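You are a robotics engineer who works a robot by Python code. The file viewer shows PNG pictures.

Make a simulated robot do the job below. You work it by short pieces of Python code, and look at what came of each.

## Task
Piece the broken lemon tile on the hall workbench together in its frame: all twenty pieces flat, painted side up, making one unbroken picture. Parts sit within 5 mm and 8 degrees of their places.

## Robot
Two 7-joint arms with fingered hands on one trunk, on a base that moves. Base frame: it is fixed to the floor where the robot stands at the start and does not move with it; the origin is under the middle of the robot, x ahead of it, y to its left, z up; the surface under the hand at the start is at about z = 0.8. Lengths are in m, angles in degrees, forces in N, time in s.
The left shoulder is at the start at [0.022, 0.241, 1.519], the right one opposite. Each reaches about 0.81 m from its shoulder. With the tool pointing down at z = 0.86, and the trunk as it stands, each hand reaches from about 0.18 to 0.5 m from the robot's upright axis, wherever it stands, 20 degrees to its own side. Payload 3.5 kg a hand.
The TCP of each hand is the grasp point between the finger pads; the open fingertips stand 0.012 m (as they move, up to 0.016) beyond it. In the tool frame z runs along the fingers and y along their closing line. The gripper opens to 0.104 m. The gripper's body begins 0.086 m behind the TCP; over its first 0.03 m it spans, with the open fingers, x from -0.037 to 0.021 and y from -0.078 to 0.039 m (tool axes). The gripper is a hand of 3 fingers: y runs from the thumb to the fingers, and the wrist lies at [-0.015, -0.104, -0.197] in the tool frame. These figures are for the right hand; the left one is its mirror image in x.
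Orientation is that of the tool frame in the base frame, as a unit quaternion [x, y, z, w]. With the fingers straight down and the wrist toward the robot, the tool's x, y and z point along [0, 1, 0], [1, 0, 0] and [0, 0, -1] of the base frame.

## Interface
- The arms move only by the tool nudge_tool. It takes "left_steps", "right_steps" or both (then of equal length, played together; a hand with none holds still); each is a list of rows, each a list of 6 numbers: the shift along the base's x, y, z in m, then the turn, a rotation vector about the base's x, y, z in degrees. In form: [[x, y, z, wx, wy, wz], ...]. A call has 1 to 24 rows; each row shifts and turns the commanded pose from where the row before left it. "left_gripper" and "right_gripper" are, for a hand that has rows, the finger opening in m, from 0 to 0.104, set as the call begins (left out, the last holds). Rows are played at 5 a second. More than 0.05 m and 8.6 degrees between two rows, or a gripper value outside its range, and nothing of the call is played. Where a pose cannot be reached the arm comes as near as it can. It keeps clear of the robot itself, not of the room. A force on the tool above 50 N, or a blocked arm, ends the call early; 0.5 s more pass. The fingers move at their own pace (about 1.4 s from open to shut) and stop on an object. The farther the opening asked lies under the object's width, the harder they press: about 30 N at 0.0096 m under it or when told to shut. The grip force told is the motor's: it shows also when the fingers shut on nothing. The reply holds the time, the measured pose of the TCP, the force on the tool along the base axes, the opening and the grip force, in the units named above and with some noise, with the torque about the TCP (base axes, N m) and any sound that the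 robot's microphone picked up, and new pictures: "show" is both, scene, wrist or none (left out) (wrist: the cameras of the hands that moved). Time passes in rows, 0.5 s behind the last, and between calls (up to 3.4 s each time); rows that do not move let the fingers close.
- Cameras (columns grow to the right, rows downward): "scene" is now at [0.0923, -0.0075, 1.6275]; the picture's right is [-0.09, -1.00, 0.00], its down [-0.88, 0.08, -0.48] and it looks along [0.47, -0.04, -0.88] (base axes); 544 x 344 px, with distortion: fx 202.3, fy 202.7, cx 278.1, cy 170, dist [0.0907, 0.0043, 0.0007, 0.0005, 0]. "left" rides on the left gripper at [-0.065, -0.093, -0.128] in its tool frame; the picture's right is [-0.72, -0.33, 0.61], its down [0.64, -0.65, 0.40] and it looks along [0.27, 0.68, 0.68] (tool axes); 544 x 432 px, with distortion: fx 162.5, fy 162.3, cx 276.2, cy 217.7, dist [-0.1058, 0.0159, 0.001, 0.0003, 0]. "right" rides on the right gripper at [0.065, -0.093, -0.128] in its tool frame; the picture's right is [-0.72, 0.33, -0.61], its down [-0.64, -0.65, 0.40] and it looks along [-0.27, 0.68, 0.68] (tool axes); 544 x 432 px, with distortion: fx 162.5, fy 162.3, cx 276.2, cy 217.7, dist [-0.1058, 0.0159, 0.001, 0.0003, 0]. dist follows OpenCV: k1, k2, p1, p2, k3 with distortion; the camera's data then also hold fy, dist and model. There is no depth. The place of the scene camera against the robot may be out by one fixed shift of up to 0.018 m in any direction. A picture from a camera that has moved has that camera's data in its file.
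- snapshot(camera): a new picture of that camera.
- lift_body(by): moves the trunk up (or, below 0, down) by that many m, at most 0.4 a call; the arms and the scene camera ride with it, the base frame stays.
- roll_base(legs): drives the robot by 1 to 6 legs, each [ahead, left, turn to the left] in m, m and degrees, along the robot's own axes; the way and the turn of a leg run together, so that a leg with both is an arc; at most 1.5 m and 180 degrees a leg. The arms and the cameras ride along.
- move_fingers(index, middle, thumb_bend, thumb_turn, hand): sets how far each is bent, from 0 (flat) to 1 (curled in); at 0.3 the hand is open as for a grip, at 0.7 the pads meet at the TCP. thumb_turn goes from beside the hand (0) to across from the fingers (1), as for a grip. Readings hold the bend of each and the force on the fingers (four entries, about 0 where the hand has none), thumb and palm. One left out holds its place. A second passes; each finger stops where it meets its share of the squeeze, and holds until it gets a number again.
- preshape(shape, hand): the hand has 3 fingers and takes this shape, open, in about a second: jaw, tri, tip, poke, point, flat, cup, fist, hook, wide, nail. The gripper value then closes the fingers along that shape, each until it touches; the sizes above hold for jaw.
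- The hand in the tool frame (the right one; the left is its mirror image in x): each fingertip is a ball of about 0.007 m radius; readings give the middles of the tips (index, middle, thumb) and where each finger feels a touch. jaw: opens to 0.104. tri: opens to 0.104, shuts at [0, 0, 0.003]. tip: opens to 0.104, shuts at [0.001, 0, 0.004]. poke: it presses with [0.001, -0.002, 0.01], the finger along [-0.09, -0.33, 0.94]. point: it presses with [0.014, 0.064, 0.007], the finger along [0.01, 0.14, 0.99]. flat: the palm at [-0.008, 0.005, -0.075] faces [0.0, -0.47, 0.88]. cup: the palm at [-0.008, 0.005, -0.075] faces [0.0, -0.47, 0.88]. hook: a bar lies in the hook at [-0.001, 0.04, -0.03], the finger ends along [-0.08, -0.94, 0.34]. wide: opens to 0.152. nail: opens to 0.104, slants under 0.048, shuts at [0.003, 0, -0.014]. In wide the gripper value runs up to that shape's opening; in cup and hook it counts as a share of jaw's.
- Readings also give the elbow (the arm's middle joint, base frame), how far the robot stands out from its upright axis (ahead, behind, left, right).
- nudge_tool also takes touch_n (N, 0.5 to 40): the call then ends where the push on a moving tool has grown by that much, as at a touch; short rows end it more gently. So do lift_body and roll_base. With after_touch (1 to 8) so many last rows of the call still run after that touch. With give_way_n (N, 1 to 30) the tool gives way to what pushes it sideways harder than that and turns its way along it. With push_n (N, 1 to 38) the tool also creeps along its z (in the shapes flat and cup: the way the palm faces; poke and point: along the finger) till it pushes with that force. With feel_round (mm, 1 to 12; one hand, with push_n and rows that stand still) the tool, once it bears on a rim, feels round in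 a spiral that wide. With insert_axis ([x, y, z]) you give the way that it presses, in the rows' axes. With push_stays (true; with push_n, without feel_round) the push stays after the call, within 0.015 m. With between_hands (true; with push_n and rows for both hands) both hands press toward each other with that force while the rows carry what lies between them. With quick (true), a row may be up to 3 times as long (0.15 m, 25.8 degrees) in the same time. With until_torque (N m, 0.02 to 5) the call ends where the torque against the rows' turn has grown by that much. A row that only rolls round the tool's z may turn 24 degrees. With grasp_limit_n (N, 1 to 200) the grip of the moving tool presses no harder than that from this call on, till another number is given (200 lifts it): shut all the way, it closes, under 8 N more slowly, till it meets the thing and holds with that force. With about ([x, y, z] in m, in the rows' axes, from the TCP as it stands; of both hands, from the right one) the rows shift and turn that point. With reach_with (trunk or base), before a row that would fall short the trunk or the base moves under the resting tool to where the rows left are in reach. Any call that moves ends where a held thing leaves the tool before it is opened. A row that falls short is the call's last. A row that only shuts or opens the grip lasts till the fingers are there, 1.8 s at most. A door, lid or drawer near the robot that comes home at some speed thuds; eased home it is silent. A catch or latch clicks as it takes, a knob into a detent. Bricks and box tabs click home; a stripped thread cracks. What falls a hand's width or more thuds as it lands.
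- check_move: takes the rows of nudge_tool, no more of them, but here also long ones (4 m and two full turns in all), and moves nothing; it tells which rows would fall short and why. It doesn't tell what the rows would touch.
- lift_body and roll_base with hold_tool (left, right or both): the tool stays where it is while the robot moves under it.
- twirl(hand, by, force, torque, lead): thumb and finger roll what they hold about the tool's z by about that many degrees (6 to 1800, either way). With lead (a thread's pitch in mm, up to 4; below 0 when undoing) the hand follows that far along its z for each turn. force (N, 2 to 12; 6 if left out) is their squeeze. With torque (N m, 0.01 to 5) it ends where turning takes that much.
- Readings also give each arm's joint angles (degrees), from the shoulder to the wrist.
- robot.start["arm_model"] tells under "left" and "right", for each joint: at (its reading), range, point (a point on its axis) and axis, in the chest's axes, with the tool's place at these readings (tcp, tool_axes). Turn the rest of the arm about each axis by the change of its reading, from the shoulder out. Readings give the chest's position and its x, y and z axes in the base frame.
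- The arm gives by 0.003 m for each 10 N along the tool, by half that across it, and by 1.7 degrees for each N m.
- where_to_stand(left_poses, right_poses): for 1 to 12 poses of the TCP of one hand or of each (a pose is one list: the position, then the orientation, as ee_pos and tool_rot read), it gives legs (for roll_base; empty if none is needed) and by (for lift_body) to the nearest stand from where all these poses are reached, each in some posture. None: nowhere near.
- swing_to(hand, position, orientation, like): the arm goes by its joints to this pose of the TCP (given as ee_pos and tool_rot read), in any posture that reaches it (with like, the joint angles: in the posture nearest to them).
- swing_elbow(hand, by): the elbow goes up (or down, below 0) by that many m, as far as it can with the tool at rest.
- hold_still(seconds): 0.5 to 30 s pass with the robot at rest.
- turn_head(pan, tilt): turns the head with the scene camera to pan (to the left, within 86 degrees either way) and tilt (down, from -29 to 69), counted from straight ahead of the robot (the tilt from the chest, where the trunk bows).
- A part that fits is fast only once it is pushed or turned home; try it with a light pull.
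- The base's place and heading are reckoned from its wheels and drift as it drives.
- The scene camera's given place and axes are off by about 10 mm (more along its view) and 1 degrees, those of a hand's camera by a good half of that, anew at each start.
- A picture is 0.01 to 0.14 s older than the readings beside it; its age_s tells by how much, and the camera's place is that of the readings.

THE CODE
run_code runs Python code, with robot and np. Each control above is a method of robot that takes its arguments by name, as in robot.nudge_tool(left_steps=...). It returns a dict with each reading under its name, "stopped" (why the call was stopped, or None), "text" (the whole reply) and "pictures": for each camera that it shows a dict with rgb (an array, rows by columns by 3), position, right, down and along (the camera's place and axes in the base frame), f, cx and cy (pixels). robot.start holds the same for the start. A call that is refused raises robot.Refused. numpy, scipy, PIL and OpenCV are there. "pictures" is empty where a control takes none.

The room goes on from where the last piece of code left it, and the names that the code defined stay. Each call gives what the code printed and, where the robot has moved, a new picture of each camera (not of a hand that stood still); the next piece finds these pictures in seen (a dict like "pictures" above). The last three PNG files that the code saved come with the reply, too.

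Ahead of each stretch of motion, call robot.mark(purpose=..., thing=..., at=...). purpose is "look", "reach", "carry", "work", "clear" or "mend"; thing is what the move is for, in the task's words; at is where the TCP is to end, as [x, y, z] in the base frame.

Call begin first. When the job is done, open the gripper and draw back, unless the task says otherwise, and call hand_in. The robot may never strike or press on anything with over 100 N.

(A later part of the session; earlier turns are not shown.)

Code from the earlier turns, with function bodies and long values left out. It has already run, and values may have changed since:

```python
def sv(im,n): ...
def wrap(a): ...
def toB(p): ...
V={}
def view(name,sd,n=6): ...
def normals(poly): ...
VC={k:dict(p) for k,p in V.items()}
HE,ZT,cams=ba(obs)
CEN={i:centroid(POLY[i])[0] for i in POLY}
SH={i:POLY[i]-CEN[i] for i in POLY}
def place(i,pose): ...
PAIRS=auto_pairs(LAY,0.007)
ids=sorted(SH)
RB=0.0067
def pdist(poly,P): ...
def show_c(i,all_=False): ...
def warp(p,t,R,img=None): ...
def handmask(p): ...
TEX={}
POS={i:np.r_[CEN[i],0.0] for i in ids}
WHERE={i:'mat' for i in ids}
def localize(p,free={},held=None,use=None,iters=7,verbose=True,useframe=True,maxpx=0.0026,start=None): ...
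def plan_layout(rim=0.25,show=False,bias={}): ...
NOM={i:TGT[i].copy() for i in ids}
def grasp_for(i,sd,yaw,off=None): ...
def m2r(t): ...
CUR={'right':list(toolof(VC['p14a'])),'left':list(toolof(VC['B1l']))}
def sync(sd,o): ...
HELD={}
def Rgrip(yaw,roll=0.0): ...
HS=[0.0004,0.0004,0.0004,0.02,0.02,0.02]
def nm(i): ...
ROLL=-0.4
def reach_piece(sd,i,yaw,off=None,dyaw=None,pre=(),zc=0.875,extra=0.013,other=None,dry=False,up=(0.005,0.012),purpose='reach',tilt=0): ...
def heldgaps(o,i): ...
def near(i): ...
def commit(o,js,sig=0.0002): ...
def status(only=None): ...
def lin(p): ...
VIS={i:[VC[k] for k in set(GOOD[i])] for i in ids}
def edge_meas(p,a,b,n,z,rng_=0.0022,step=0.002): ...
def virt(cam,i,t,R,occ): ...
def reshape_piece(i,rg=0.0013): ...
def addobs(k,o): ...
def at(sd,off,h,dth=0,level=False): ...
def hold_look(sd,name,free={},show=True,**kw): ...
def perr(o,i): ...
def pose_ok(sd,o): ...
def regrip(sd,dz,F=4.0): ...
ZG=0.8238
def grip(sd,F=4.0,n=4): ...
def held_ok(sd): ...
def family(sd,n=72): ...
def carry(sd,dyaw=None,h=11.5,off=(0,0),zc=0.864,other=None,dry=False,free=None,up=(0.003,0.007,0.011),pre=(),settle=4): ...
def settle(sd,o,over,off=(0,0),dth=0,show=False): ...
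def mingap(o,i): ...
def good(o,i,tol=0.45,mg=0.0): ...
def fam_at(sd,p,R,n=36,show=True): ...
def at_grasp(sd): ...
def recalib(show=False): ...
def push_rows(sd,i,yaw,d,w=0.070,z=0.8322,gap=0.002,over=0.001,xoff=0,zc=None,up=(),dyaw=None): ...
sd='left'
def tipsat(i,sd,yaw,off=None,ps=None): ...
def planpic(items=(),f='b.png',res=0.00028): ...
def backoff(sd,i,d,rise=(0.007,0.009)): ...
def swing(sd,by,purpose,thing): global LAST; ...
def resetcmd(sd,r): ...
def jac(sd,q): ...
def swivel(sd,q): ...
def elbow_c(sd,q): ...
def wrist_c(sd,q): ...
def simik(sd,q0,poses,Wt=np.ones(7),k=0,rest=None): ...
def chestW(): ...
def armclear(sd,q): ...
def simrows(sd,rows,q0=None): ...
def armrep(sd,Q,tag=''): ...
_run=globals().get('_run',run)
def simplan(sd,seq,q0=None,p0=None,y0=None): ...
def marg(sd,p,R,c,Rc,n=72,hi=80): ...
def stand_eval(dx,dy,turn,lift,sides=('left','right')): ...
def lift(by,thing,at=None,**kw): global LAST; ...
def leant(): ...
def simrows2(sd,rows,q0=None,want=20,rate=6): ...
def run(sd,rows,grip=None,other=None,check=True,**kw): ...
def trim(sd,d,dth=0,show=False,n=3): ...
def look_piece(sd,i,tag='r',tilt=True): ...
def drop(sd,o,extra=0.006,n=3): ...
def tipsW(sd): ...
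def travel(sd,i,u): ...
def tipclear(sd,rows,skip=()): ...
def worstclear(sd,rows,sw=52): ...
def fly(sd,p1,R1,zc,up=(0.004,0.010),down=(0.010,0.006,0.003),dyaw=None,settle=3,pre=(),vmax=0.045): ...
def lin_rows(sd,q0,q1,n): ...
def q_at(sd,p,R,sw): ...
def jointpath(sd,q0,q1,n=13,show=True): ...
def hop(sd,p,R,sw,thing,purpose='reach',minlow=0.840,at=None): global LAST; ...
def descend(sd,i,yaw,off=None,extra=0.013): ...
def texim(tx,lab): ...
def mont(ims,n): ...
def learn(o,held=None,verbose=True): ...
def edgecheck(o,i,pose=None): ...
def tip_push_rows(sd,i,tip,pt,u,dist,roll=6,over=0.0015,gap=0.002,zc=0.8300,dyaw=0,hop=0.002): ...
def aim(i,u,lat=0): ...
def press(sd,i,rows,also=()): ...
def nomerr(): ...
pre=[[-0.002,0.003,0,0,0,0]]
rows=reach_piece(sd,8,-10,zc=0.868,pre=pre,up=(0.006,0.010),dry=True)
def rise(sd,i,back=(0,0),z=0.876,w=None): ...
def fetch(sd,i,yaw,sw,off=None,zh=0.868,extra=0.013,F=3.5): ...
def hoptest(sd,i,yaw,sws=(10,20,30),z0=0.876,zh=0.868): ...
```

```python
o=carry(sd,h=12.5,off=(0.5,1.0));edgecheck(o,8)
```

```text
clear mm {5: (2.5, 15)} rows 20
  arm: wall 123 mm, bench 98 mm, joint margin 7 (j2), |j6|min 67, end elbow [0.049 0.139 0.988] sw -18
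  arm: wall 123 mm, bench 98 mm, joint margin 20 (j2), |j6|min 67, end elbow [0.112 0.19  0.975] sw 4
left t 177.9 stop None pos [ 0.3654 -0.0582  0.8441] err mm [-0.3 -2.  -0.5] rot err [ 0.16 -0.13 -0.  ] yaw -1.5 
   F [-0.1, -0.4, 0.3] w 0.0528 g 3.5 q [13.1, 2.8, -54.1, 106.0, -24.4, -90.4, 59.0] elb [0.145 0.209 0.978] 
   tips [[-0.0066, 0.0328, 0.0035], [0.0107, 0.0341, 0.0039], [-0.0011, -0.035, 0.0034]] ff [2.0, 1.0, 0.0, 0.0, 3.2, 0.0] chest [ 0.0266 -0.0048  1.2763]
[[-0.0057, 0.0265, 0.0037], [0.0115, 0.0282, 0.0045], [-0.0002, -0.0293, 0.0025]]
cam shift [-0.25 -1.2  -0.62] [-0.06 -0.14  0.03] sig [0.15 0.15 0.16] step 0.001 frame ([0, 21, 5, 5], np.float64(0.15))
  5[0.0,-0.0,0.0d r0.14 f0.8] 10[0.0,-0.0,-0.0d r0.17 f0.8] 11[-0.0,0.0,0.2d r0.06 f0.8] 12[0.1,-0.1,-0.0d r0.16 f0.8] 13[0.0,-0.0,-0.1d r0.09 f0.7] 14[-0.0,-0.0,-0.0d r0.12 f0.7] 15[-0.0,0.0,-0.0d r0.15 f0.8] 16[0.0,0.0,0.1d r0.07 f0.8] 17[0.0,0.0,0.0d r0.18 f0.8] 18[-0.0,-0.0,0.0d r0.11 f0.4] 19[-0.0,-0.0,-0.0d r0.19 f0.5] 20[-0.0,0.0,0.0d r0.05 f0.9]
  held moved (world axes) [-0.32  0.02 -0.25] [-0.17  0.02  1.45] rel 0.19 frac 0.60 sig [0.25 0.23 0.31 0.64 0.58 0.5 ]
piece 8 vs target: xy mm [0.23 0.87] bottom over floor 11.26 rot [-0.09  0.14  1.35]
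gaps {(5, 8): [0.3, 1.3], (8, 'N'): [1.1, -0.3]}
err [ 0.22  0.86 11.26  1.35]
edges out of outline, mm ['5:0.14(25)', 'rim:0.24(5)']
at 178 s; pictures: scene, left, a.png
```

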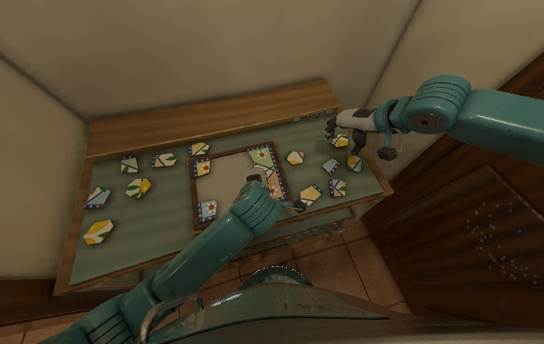

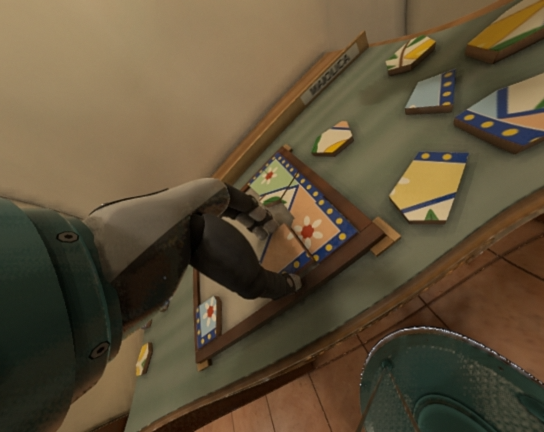

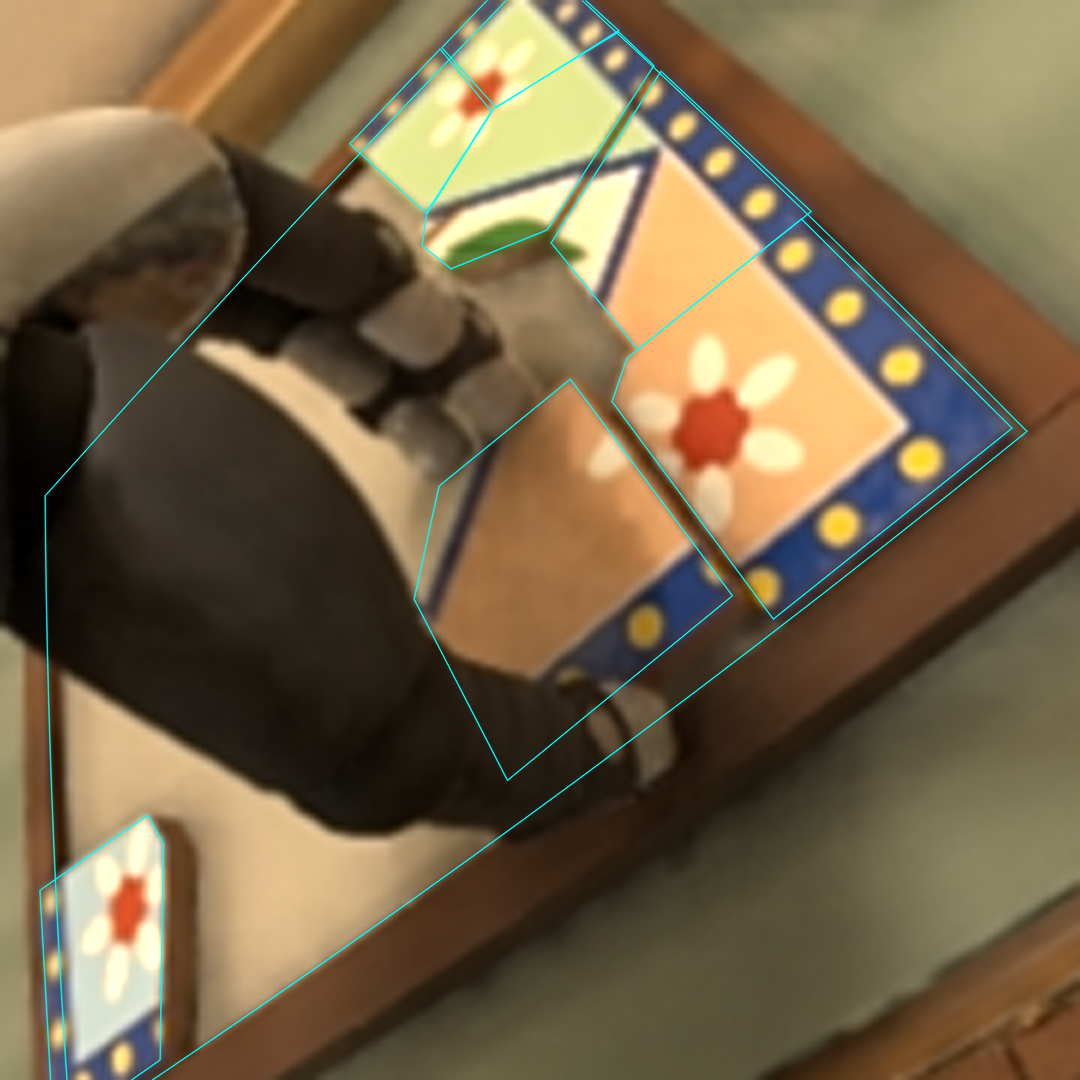

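```python
def edgecheck(o,i,pose=None):
    t,R=pose or (o['heldW'] if WHERE[i]=='hand' and 'heldW' in o else o['P'][i]);q=virt(o['cam'],i,t,R,handmask(o['cam']));poly=SH[i]+CEN[i];n,L=normals(poly);out=[]
    nb={(j if a==i else k):(b if a==i else a) for a,j,b,k in PAIRS if i in (a,b)}
    for j in range(len(poly)):
        m=edge_meas(q,poly[j],poly[(j+1)%len(poly)],n[j],ZT,0.0025)
        if len(m): m=m[m[:,2]>12]
        if len(m)>2:
            s='%s:%.2f(%d)'%(nb.get(j,'rim'),np.median(m[:,1])*1e3,len(m))
            if len(m)>9:
                from scipy.stats import theilslopes
                e=(poly[(j+1)%len(poly)]-poly[j]);sl=theilslopes(m[:,1],m[:,0]*np.linalg.norm(e))[0];s+=' turn %.1f'%np.degrees(sl*np.sign(e[0]*n[j][1]-e[1]*n[j][0]))
            out.append(s)
    print('edges out of outline, mm',out)
edgecheck(o,8);edgecheck(o,5)
kh=[k for k in V if k.startswith('h8_')][-1];oh=localize(V[kh],held=[8,*HELD['left0'],[1e-6]*6],verbose=False);edgecheck(oh,8)
t,R=o['heldW'];t2,R2_=oh['heldW']
sv(np.concatenate([np.clip(warp(oh['cam'],t2,R2_)[0]*1.5,0,255),np.clip(warp(o['cam'],t,R)[0]*1.5,0,255),np.clip(TEX[8]['I']*1.3,0,255)],1).astype(np.uint8).repeat(2,0).repeat(2,1),'a.png');print(HS)
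```

```text
edges out of outline, mm ['5:0.14(25) turn 0.3', 'rim:0.24(5)']
edges out of outline, mm ['rim:0.57(25) turn 0.2', 'rim:-0.09(20) turn 0.3', '8:-0.14(25) turn 0.1', '16:-0.29(3)', '10:-0.61(3)']
edges out of outline, mm ['5:-0.21(25) turn 0.8', 'rim:-0.03(6)']
[0.0004, 0.0004, 0.0004, 0.02, 0.02, 0.02]
at 178 s; pictures: a.png
```

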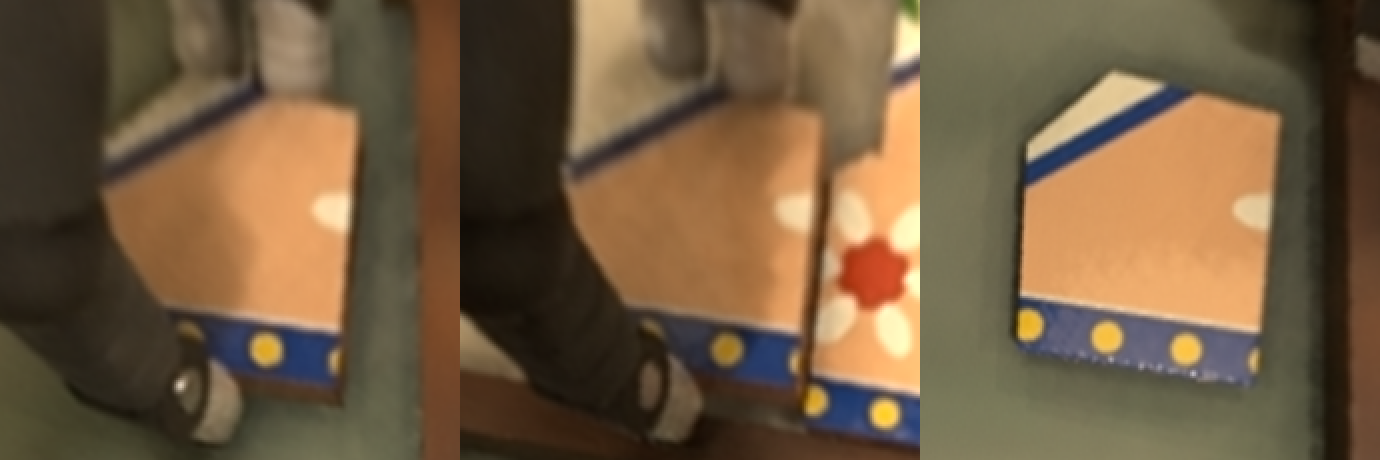

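```python
e=perr(o,8);dz=(8.4-HELD['left0'][0][2]*1e3-e[2])*1e-3
rows=[[0.0003,0.0002,dz*0.15,0,0,-1.2],[0,0,dz*0.85,0,0,0],[0]*6,[0,-0.0015,0,0,0,0],[0,-0.0015,0,0,0,0]]+[[0]*6]*2
r=run(sd,rows,check=False);print(r.get('left_touch'),r.get('left_mean force'))
k='t8_%d'%len(V);o=hold_look(sd,k,free={5:(0.0015,1.5),10:(0.0004,0.5)});commit(o,[5,10]);heldgaps(o,8);status([5]);print(np.round(perr(o,8),2));edgecheck(o,8)
```

```text
left t 179.4 stop None pos [ 0.3666 -0.0605  0.8379] err mm [ 0.6 -1.6 -0.8] rot err [ 0.18  0.03 -0.02] yaw -2.7 
   F [-0.3, -0.2, 0.1] w 0.0528 g 3.1 q [13.1, 2.9, -54.3, 104.8, -24.1, -88.9, 58.8] elb [0.145 0.209 0.978] 
   tips [[-0.0066, 0.0328, 0.0035], [0.0107, 0.0341, 0.0039], [-0.0011, -0.035, 0.0034]] ff [1.9, 1.1, 0.1, 0.1, 3.3, 0.0] chest [ 0.0266 -0.0048  1.2763]
[[-0.0064, 0.0275, 0.0037], [0.0109, 0.0278, 0.0038], [-0.0016, -0.029, 0.0042]] [0.16, 0.64, -0.78]
cam shift [-0.87 -0.75 -0.38] [-0.09 -0.17  0.04] sig [0.15 0.16 0.16] step 0.001 frame ([0, 21, 6, 7], np.float64(0.15))
  5[-0.0,-1.6,-0.1d r0.14 f0.8] 10[0.1,-0.1,-0.0d r0.17 f0.8] 11[0.0,-0.0,0.3d r0.07 f0.8] 12[0.1,-0.0,-0.1d r0.17 f0.8] 13[0.0,-0.1,-0.1d r0.10 f0.7] 14[-0.0,-0.0,0.0d r0.12 f0.7] 15[-0.0,0.0,-0.0d r0.15 f0.8] 16[0.0,0.0,-0.0d r0.08 f0.8] 17[0.0,0.0,0.0d r0.18 f0.8] 18[0.0,0.0,-0.0d r0.11 f0.4] 19[-0.0,-0.0,-0.0d r0.20 f0.5] 20[-0.0,0.0,0.0d r0.05 f0.9]
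  held moved (world axes) [-0.33  0.1  -0.24] [-0.02  0.04  1.36] rel 0.19 frac 0.60 sig [0.25 0.23 0.31 0.64 0.57 0.5 ]
piece 8 vs target: xy mm [ 0.34 -1.5 ] bottom over floor 5.23 rot [0.08 0.17 0.24]
gaps {(5, 8): [0.0, 0.1], (8, 'N'): [0.7, 0.3]}
gaps {(5, 10): [-0.0, -0.0], (5, 'R'): [0.1, 0.0], (5, 'N'): [-0.3, -0.4]}
[ 0.33 -1.5   5.23  0.24]
edges out of outline, mm ['5:-0.11(25) turn 0.3', 'rim:0.14(5)', '9:0.11(3)']
at 179 s; pictures: scene, left, a.png
```

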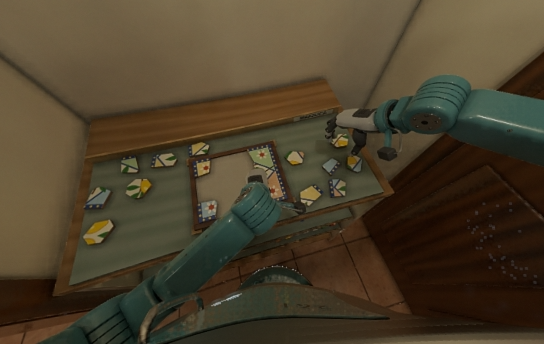

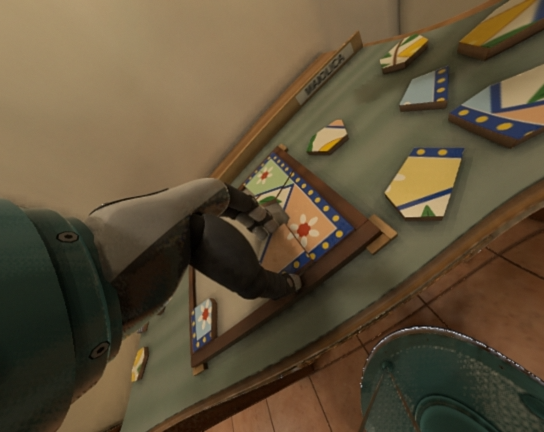

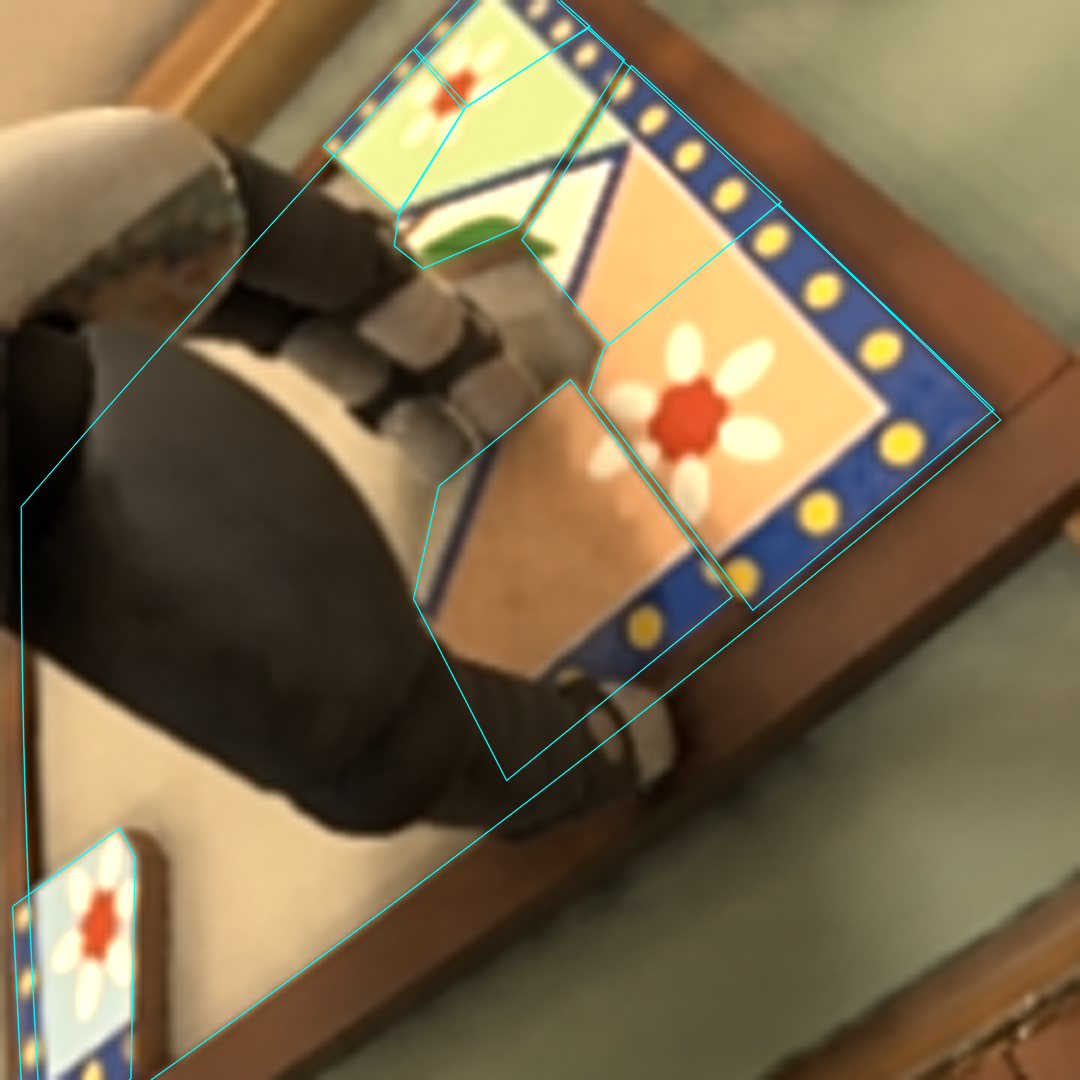

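```python
o=drop(sd,o);learn(o);edgecheck(o,8);plan_layout(rim=0.2,show=True)
```

```text
left t 180.8 stop None pos [ 0.3667 -0.0605  0.838 ] err mm [ 0.7 -1.6 -0.7] rot err [ 0.16 -0.13  0.14] yaw -2.5 
   F [-0.2, 0.0, -0.6] w 0.0631 g 0.2 q [13.1, 2.9, -54.3, 104.8, -24.1, -88.9, 58.8] elb [0.145 0.209 0.978] 
   tips [[-0.0066, 0.0388, 0.004], [0.0114, 0.0391, 0.0045], [-0.0009, -0.0389, 0.0025]] ff [0.0, 0.0, 0.0, 0.0, 0.0, 0.0] chest [ 0.0266 -0.0048  1.2763]
None
8 [ 0.362  -0.0597  0.8294] [0.15 0.22 9.8 ] sig [0.69 0.49 0.99 0.79 0.8  0.77]
cam shift [-0.88 -0.81 -0.35] [-0.09 -0.18  0.04] sig [0.15 0.15 0.16] step 0.001 frame ([0, 21, 5, 7], np.float64(0.14))
  5[0.0,-0.1,-0.0d r0.15 f0.9] 8[0.2,0.0,-0.3d r0.17 f0.7] 10[0.0,-0.0,-0.0d r0.17 f0.8] 11[0.0,-0.0,0.3d r0.07 f0.8] 12[0.1,-0.0,-0.1d r0.17 f0.8] 13[0.0,-0.1,-0.1d r0.11 f0.7] 14[0.0,-0.0,0.0d r0.12 f0.7] 15[-0.0,0.0,-0.0d r0.15 f0.8] 16[0.0,0.1,-0.0d r0.07 f0.8] 17[0.0,-0.0,0.0d r0.18 f0.8] 18[0.0,0.0,-0.0d r0.11 f0.4] 19[-0.0,-0.0,-0.1d r0.20 f0.5] 20[-0.0,-0.0,0.0d r0.05 f0.9]
shift [ 0.25  0.02 -0.35]
gaps {(5, 8): [0.3, -0.0], (8, 'N'): [0.9, 0.7]}
edges out of outline, mm ['5:0.50(23) turn -1.5', 'rim:0.04(6)', '9:0.10(5)']
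planned gaps min -0.07 mean 0.85 max 2.42
{(1, 20): [0.8, 0.7], (1, 4): [0.9, 0.4], (3, 20): [0.5, 0.7], (3, 7): [0.7, 0.6], (3, 15): [0.9, 1.0], (2, 3): [0.5, 0.7], (2, 13): [1.3, 1.2], (2, 11): [0.6, 0.5], (2, 15): [0.6, 0.6], (11, 15): [1.1, 1.6], (11, 16): [2.4, 1.6], (10, 16): [1.0, 0.4], (5, 16): [1.7, 1.9], (8, 19): [0.9, 1.0], (8, 9): [0.5, 0.4], (8, 16): [1.1, 1.2], (17, 19): [1.4, 1.1], (17, 18): [0.8, 0.9], (12, 17): [1.3, 0.8], (12, 18): [1.4, 1.1], (6, 12): [0.2, 0.6], (6, 18): [1.2, 0.7], (6, 7): [0.1, 2.2], (4, 20): [1.1, 0.8], (4, 6): [0.4, 0.4], (4, 7): [1.1, 1.0], (18, 19): [1.0, 1.5], (7, 20): [0.9, 1.1], (7, 18): [0.8, 1.2], (7, 9): [0.5, 0.7], (7, 15): [0.9, 0.8], (9, 19): [1.1, 0.8], (9, 18): [0.8, 0.9], (9, 15): [0.8, 0.7], (9, 16): [0.9, 1.3], (15, 16): [0.7, 0.7], (20, 'F'): [0.6, 0.5], (3, 'F'): [0.3, 0.3], (2, 'F'): [0.2, 0.2], (19, 'N'): [0.6, 0.5], (17, 'N'): [0.7, 0.5], (6, 'L'): [0.5, -0.1], (4, 'L'): [1.0, 0.4]}
at 181 s; pictures: scene, left, a.png
```

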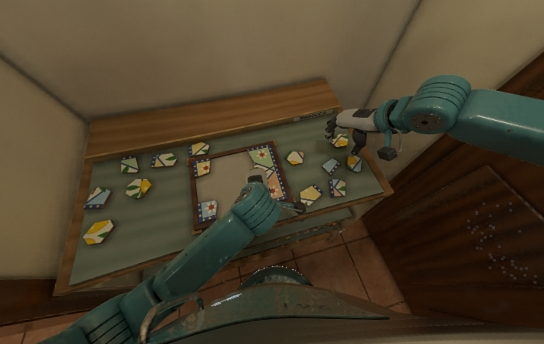

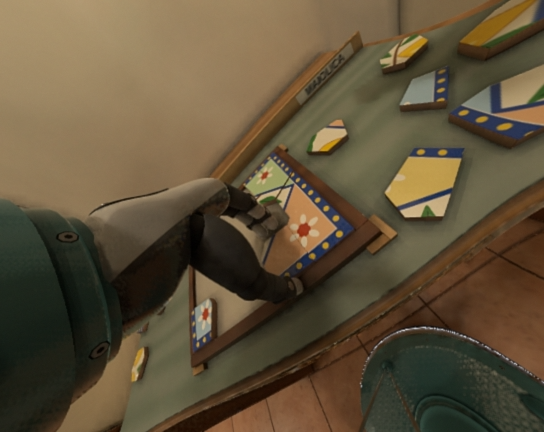

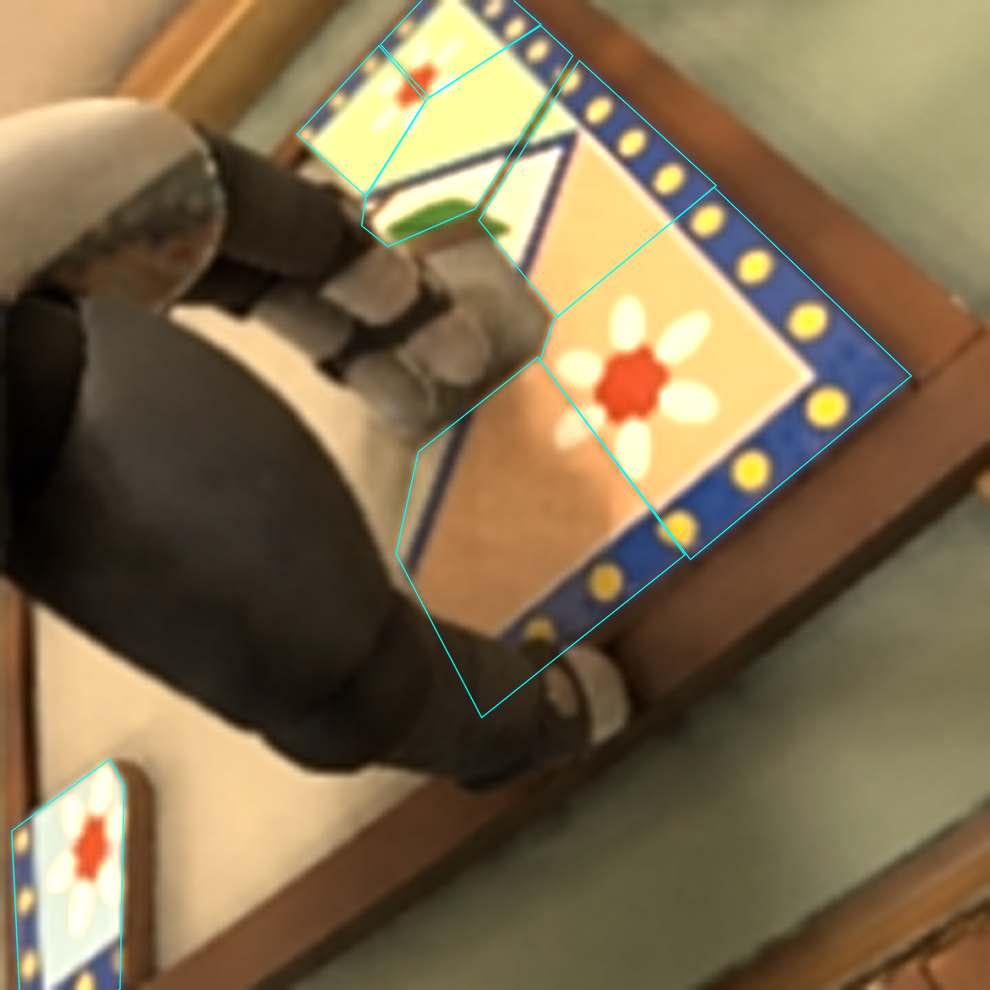

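```python
T=tipsW(sd);u=np.array([-1,-0.06]);u/=np.linalg.norm(u);c=T[:2].mean(0)[:2];pl=place(8,POS[8]);s=np.arange(0,0.03,0.0001)
tr=[s[np.argmax(pdist(pl,T[k][:2]+s[:,None]*u)<RB)] for k in (0,1)];print(tr);pt=c+u*(max(tr)*0.5+min(tr)*0.5+RB)
rows=tip_push_rows(sd,8,(0,1),pt,u,0.0011,roll=4,gap=0.002,over=0.0015);rows=np.delete(rows,2,0) if not np.any(np.abs(rows[2])>1e-9) else rows;print(np.round(rows,4));tipclear(sd,rows)
o=press(sd,8,rows,also=[5]);learn(o)
```

```text
[np.float64(0.0044), np.float64(0.004)]
[[-0.0019 -0.0001 -0.0005  0.1702  3.3957  0.0009]
 [ 0.0001 -0.     -0.001   0.03    0.5992  0.0002]
 [-0.0023 -0.0001  0.      0.      0.      0.    ]
 [-0.0023 -0.0001  0.      0.      0.      0.    ]
 [ 0.      0.      0.      0.      0.      0.    ]
 [ 0.      0.      0.      0.      0.      0.    ]]
0 [0.8316 0.8311 0.8369] ['8:2.4', '8:1.9', 'rim:5.5']
1 [0.8303 0.8297 0.8363] ['8:2.2', '8:1.7', 'rim:4.9']
2 [0.8303 0.8297 0.8363] ['8:-0.1', '8:-0.5', 'rim:4.9']
3 [0.8303 0.8297 0.8363] ['8:-2.3', '8:-2.8', 'rim:5.1']
left t 182.1 stop None pos [ 0.3592 -0.06    0.8376] err mm [-0.3 -0.6  0.3] rot err [0.18 0.01 0.13] yaw -2.5 
   F [0.8, -0.1, -0.8] w 0.0639 g 0.2 q [13.4, 1.8, -52.6, 104.6, -20.7, -91.2, 56.8] elb [0.147 0.203 0.98 ] 
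   tips [[-0.0066, 0.0388, 0.004], [0.0114, 0.0391, 0.0045], [-0.0009, -0.0389, 0.0025]] ff [0.2, 0.6, 0.0, 0.0, 0.0, 0.1] chest [ 0.0267 -0.0048  1.2763]
[None, [0.0115, 0.0335, 0.0055], None] [0.95, -0.14, -0.3]
8 [ 0.3618 -0.0595  0.8283] [-0.47 -0.86  9.78] sig [0.6  0.5  0.96 0.85 0.81 0.68]
cam shift [-0.71 -1.06 -0.19] [-0.07 -0.14  0.05] sig [0.15 0.15 0.15] step 0.001 frame ([0, 21, 4, 6], np.float64(0.12))
  5[-0.0,0.0,0.0d r0.16 f0.9] 8[-1.0,-0.1,0.6d r0.17 f0.7] 10[0.0,-0.0,0.0d r0.17 f0.8] 11[0.0,-0.0,0.2d r0.07 f0.8] 12[0.0,-0.0,-0.0d r0.17 f0.8] 13[0.0,-0.1,-0.3d r0.09 f0.7] 14[0.0,-0.0,-0.1d r0.12 f0.7] 15[-0.0,0.0,-0.0d r0.15 f0.8] 16[0.0,0.0,0.0d r0.08 f0.8] 17[0.0,0.0,0.0d r0.18 f0.8] 18[0.0,-0.0,-0.0d r0.10 f0.4] 19[-0.0,-0.0,-0.0d r0.20 f0.7] 20[-0.0,0.0,0.0d r0.06 f0.9]
shift [-0.96 -0.1   0.56]
gaps {(5, 8): [-0.0, 0.2], (8, 'N'): [0.1, -0.5]}
gaps {(5, 10): [-0.0, -0.0], (5, 8): [-0.0, 0.2], (5, 'R'): [0.0, -0.1], (5, 'N'): [-0.4, -0.4]}
at 182 s; pictures: scene, left, a.png
```

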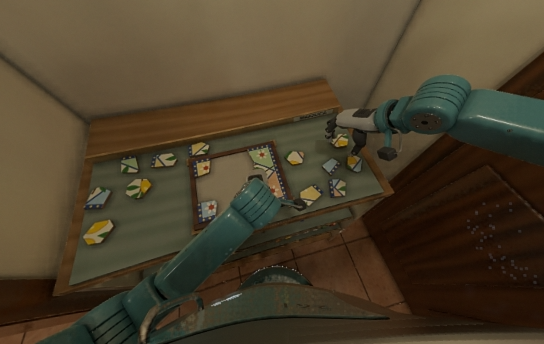

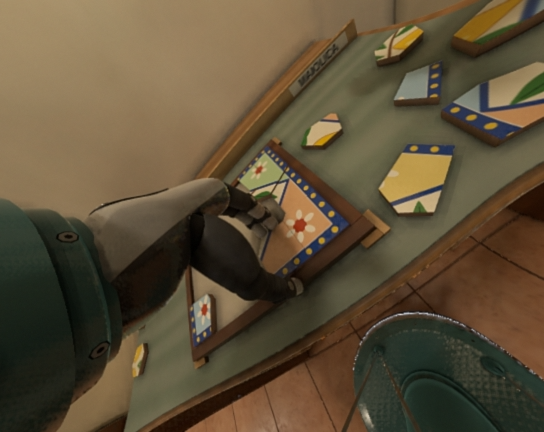

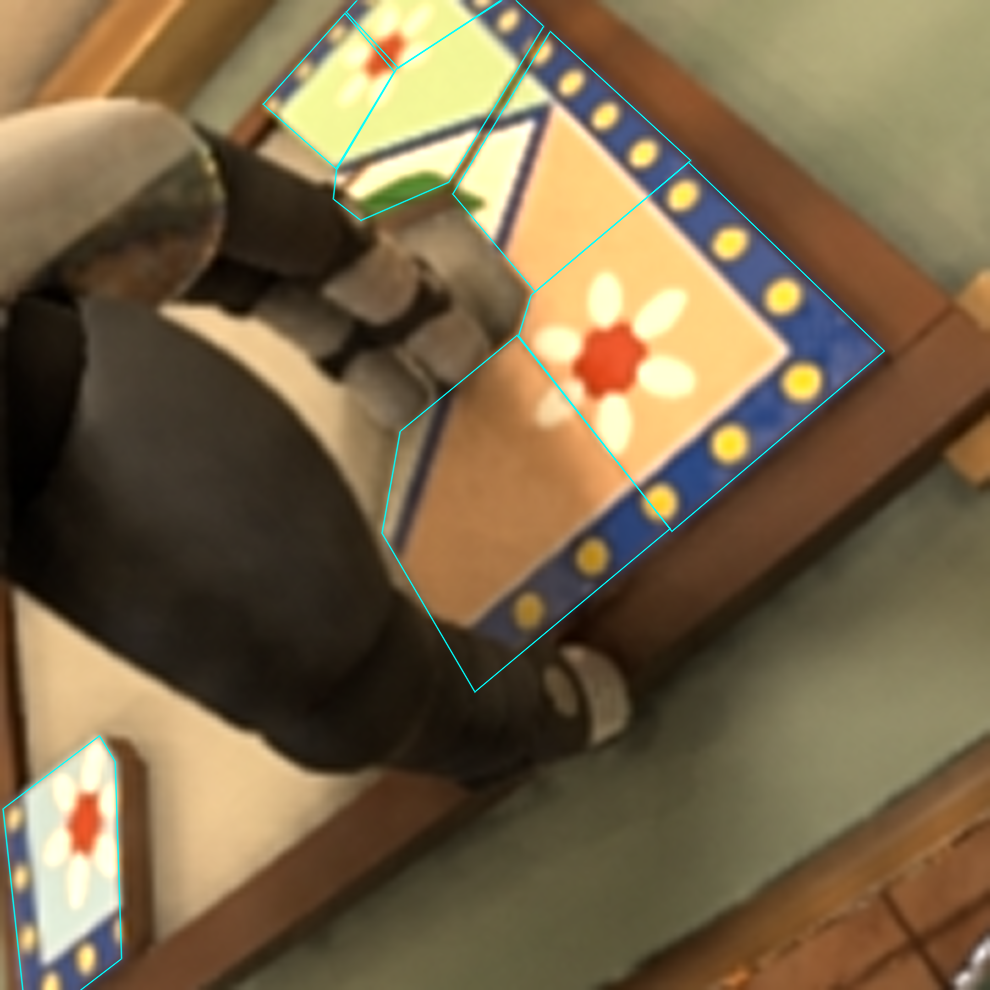

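```python
JOBS={'left':[(2,88),(3,81),(6,72),(4,79),(9,57),(7,45)],'right':[(17,27),(19,-51),(20,21),(16,111),(15,-6),(18,60)]}
for l in (-0.24,-0.27,-0.29,-0.31,-0.33,-0.35): print(l,stand_eval(0,0,-9.7,l))
for i in (3,4,6,7,9,20,16,19,17,15,18): show_c(i)
plan_layout(rim=0.2)
planpic([(6,'left',72),(4,'left',79),(17,'right',27),(19,'right',-51),(20,'right',21),(16,'right',111)])
```

```text
153->  73 sc 30 ang [17, 17, -22] dy 5.3 w 51 off 2 lip 9 need [] blk [2, 20] pick [-0.4] place [-0.3, -0.4]
piece 4 turn 2
  l yaw -102->-100 sc 15 ang [-8, -8, -11] dy -2.5 w 63 off 2 lip 19 need [] blk [7, 20] pick [-0.4] place [-0.2, -0.3, -0.4]
  l yaw   78->  80 sc 17 ang [11, 11, 8] dy 3.3 w 64 off 2 lip 9 need [] blk [1, 7] pick [-0.3, -0.4] place [-0.2, -0.3, -0.4]
  l yaw   81->  83 sc 15 ang [8, 8, 11] dy 2.4 w 64 off 2 lip 11 need [] blk [7] pick [-0.4] place [-0.2, -0.3]
  r yaw   81->  83 sc 15 ang [8, 8, 11] dy -2.3 w 63 off -2 lip 11 need [] blk [7] pick [-0.4] place [-0.2, -0.3, -0.4]
piece 6 turn -74
  l yaw    3-> -72 sc 19 ang [1, 1, 18] dy 0.4 w 64 off 0 lip 79 need [] blk [4, 7, 18] pick [-0.09, -0.2, -0.3, -0.4] place [-0.09, -0.2, -0.3]
  l yaw   72->  -3 sc 5 ang [2, 2, 3] dy 0.6 w 46 off 2 lip 106 need [] blk [4, 12] pick [-0.2, -0.3] place [-0.09, -0.2, -0.3, -0.4]
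  l yaw  153->  78 sc 20 ang [12, 12, 14] dy 3.7 w 61 off 2 lip 86 need [] blk [18] pick [-0.3] place [-0.2, -0.3]
  l yaw  171->  96 sc 17 ang [-6, -6, -11] dy -1.7 w 64 off 2 lip 79 need [] blk [7, 18] pick [-0.3, -0.4] place [-0.2]
  l yaw  174->  99 sc 15 ang [-9, -9, -10] dy -2.6 w 64 off 2 lip 79 need [] blk [7, 12, 18] pick [-0.3, -0.4] place [-0.2, -0.4]
piece 7 turn -63
  l yaw -180-> 117 sc 21 ang [-1, 4, 14] dy -0.4 w 62 off 2 lip 80 need [] blk [3, 4, 6, 15, 18] pick [-0.3] place [-0.4]
  l yaw -132-> 165 sc 11 ang [5, 5, 8] dy 1.4 w 57 off 2 lip 95 need [] blk [3, 18, 20] pick [-0.3] place [-0.3, -0.4]
  l yaw  -57->-120 sc 17 ang [-7, -7, -12] dy -2.1 w 59 off 4 lip 92 need [] blk [4, 9, 15] pick [-0.2, -0.3] place [-0.2, -0.3, -0.4]
  l yaw   -9-> -72 sc 10 ang [-5, -5, -8] dy -1.4 w 61 off 2 lip 79 need [] blk [3, 4, 6, 15] pick [-0.09, -0.2, -0.3, -0.4] place [-0.09, -0.2, -0.3, -0.4]
  l yaw   45-> -18 sc 12 ang [-5, -5, -8] dy -1.5 w 56 off 4 lip 85 need [] blk [3, 18, 20] pick [-0.09, -0.2, -0.3] place [-0.09, -0.2, -0.3, -0.4]
  l yaw   87->  24 sc 19 ang [-5, -5, 0] dy -1.6 w 63 off 2 lip 110 need [] blk [3, 4, 9, 18, 20] pick [-0.2, -0.3] place [-0.09, -0.2, -0.3, -0.4]
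  l yaw  126->  63 sc 14 ang [9, 9, 10] dy 2.6 w 61 off 2 lip 94 need [] blk [4, 9, 15, 20] pick [-0.3] place [-0.2, -0.3, -0.4]
  l yaw  150->  87 sc 25 ang [-15, 2, -16] dy -4.3 w 61 off 2 lip 85 need [] blk [4, 6, 15] pick [-0.3] place [-0.2, -0.3]
piece 9 turn -68
  l yaw   -6-> -74 sc 5 ang [3, 3, 4] dy 0.8 w 55 off 2 lip 185 need [] blk [15, 16, 18] pick [-0.09, -0.2, -0.3, -0.4] place [-0.09, -0.2, -0.3, -0.4]
  l yaw   57-> -11 sc 3 ang [-2, -2, 1] dy -0.5 w 48 off 2 lip 197 need [] blk [15, 19] pick [-0.09, -0.2, -0.3] place [-0.09, -0.2, -0.3, -0.4]
  l yaw  120->  52 sc 4 ang [1, 1, 2] dy 0.4 w 59 off 2 lip 201 need [] blk [7, 8, 15, 18] pick [-0.09, -0.2] place [-0.2, -0.3, -0.4]
  l yaw  174-> 106 sc 6 ang [-4, -4, -3] dy -1.1 w 55 off 2 lip 186 need [] blk [16, 18, 19] pick [-0.2, -0.3] place [-0.4]
piece 20 turn 64
  r yaw -132-> -68 sc 38 ang [-22, -22, 0] dy 6.5 w 52 off 8 lip 256 need [] blk [1, 3, 4] pick [-0.09, -0.2, -0.3, -0.4] place [-0.4]
  r yaw  -54->  10 sc 14 ang [-9, -10, -9] dy 2.7 w 70 off -2 lip 244 need [] blk [1, 7] pick [-0.09, -0.2, -0.3] place [-0.2, -0.3, -0.4]
  r yaw   21->  85 sc 10 ang [-6, -6, -5] dy 1.8 w 43 off -2 lip 244 need [] blk [1, 3] pick [-0.09, -0.2, -0.3] place [-0.2, -0.3, -0.4]
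  r yaw   84-> 148 sc 29 ang [-7, -7, -7] dy 1.9 w 71 off 2 lip 261 need [19] blk [1, 3, 4] pick [-0.09, -0.2, -0.3, -0.4] place [-0.4]
piece 16 turn -66
  r yaw -132-> 161 sc 19 ang [13, 8, 12] dy -3.7 w 57 off -2 lip 114 need [] blk [8, 9, 11] pick [-0.4] place [-0.3, -0.4]
  r yaw -123-> 170 sc 23 ang [4, 4, 21] dy -1.1 w 56 off -2 lip 118 need [] blk [8, 9, 11] pick [-0.2] place [-0.3, -0.4]
  r yaw  -12-> -79 sc 13 ang [-8, -8, -7] dy 2.4 w 49 off -2 lip 106 need [] blk [9, 10, 11] pick [-0.09, -0.2, -0.3, -0.4] place [-0.2, -0.3]
  r yaw   48-> -19 sc 18 ang [-12, -12, -13] dy 3.3 w 57 off -2 lip 108 need [] blk [8, 9, 11, 15] pick [-0.09, -0.2, -0.3, -0.4] place [-0.09, -0.2, -0.3, -0.4]
  r yaw  111->  44 sc 7 ang [5, 5, 3] dy -1.3 w 58 off -2 lip 128 need [] blk [5, 10, 15] pick [-0.2, -0.3, -0.4] place [-0.09, -0.2, -0.3, -0.4]
  r yaw  168-> 101 sc 12 ang [7, 7, 8] dy -2.1 w 49 off -2 lip 109 need [] blk [9, 10, 15] pick [-0.3, -0.4] place [-0.2, -0.3, -0.4]
piece 19 turn 106
  r yaw -111->  -6 sc 10 ang [-7, -7, -6] dy 1.8 w 47 off -2 lip 264 need [] blk [9] pick [-0.09, -0.2, -0.3] place [-0.09, -0.2, -0.3, -0.4]
  r yaw  -51->  54 sc 18 ang [3, 3, -1] dy -0.8 w 66 off 0 lip 248 need [] blk [8, 9, 17, 18] pick [-0.09, -0.2, -0.3] place [-0.09, -0.2, -0.3, -0.4]
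  r yaw   -9->  96 sc 3 ang [-2, -2, 0] dy 0.5 w 54 off -2 lip 239 need [17] blk [8, 17, 18] pick [-0.09, -0.2] place [-0.09, -0.2, -0.3, -0.4]
  r yaw   69-> 174 sc 10 ang [6, 6, 7] dy -1.7 w 46 off -2 lip 258 need [] blk [9] pick [-0.09, -0.2, -0.3, -0.4] place [-0.2, -0.3, -0.4]
  r yaw  171-> -84 sc 3 ang [0, 0, 2] dy -0.1 w 54 off -2 lip 241 need [17] blk [8, 17] pick [-0.09, -0.2, -0.3, -0.4] place [-0.2, -0.4]
piece 17 turn -35
  r yaw -150-> 175 sc 11 ang [6, 6, 8] dy -1.7 w 38 off -2 lip 177 need [] blk [18] pick [-0.2, -0.3, -0.4] place [-0.3, -0.4]
  r yaw -123->-158 sc 37 ang [-21, -21, 4] dy 6.2 w 48 off 8 lip 188 need [] blk [6, 12, 18] pick [-0.2] place [-0.3, -0.4]
  r yaw  -57-> -92 sc 15 ang [7, 7, 11] dy -2.0 w 51 off -2 lip 176 need [] blk [12, 19] pick [-0.09, -0.2, -0.3, -0.4] place [-0.4]
  r yaw  -36-> -71 sc 31 ang [-14, -14, 3] dy 4.0 w 60 off 8 lip 175 need [19] blk [12, 19] pick [-0.09, -0.2, -0.3] place [-0.2]
  r yaw   27->  -8 sc 12 ang [-5, -5, -9] dy 1.4 w 38 off -2 lip 172 need [] blk [18] pick [-0.09, -0.2, -0.3, -0.4] place [-0.2, -0.3, -0.4]
  r yaw  120->  85 sc 14 ang [-8, -8, -10] dy 2.4 w 52 off -2 lip 187 need [] blk [12, 19] pick [-0.2, -0.3, -0.4] place [-0.09, -0.2, -0.3, -0.4]
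piece 15 turn -9
  r yaw -132->-141 sc 15 ang [10, 10, 0] dy -2.8 w 55 off -2 lip 89 need [] blk [3, 9, 16] pick [-0.3] place [-0.4]
  r yaw -126->-135 sc 8 ang [4, 4, 6] dy -1.1 w 53 off -2 lip 92 need [] blk [3, 9, 16] pick [-0.3, -0.4] place [-0.4]
  r yaw  -66-> -75 sc 18 ang [0, -1, 1] dy 0.0 w 63 off -2 lip 91 need [] blk [2, 7, 11, 13, 16] pick [-0.2, -0.3, -0.4] place [-0.2, -0.3, -0.4]
  r yaw   -6-> -15 sc 4 ang [1, 1, -3] dy -0.2 w 50 off -2 lip 81 need [] blk [2, 9] pick [-0.09, -0.2, -0.3, -0.4] place [-0.09, -0.2, -0.3, -0.4]
  r yaw   51->  42 sc 9 ang [-3, -3, -7] dy 0.9 w 54 off -2 lip 86 need [] blk [2, 3, 16] pick [-0.2, -0.3, -0.4] place [-0.09, -0.2, -0.3, -0.4]
  r yaw  114-> 105 sc 3 ang [-1, -1, 0] dy 0.4 w 64 off -2 lip 101 need [] blk [7, 9, 11] pick [-0.3, -0.4] place [-0.2, -0.3, -0.4]
  r yaw  177-> 168 sc 3 ang [0, 0, 2] dy 0.1 w 49 off -2 lip 82 need [] blk [2, 9] pick [-0.4] place [-0.3, -0.4]
piece 18 turn -71
  r yaw -141-> 148 sc 32 ang [19, 19, -23] dy -5.6 w 50 off -2 lip 185 need [] blk [7, 9, 12, 17] pick [-0.2, -0.4] place [-0.3, -0.4]
  r yaw -120-> 169 sc 3 ang [-2, -2, -2] dy 0.5 w 42 off -2 lip 196 need [] blk [7, 17] pick [-0.09, -0.2] place [-0.3, -0.4]
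  r yaw -117-> 172 sc 8 ang [-5, -5, 1] dy 1.4 w 43 off -2 lip 198 need [] blk [7, 17] pick [-0.09, -0.2, -0.3] place [-0.3, -0.4]
  r yaw  -51->-122 sc 7 ang [-1, -1, -6] dy 0.2 w 55 off -2 lip 184 need [] blk [6, 9, 17, 19] pick [-0.09, -0.2, -0.3, -0.4] place [-0.4]
  r yaw  -48->-119 sc 6 ang [-4, -4, -3] dy 1.1 w 55 off 0 lip 184 need [] blk [6, 9, 17, 19] pick [-0.09, -0.2, -0.3] place [-0.4]
  r yaw    0-> -71 sc 10 ang [-7, -7, -6] dy 1.9 w 59 off -2 lip 176 need [] blk [6, 7, 9, 12] pick [-0.09, -0.2, -0.3, -0.4] place [-0.3]
  r yaw   60-> -11 sc 3 ang [2, 2, 2] dy -0.5 w 42 off -2 lip 191 need [17] blk [7, 17] pick [-0.09, -0.2, -0.3, -0.4] place [-0.2, -0.3, -0.4]
  r yaw  132->  61 sc 6 ang [3, 3, 4] dy -0.9 w 55 off -2 lip 190 need [] blk [6, 7, 19] pick [-0.2, -0.3, -0.4] place [-0.09, -0.2, -0.3, -0.4]
planned gaps min -0.02 mean 0.88 max 2.74
at 182 s; pictures: b.png
```

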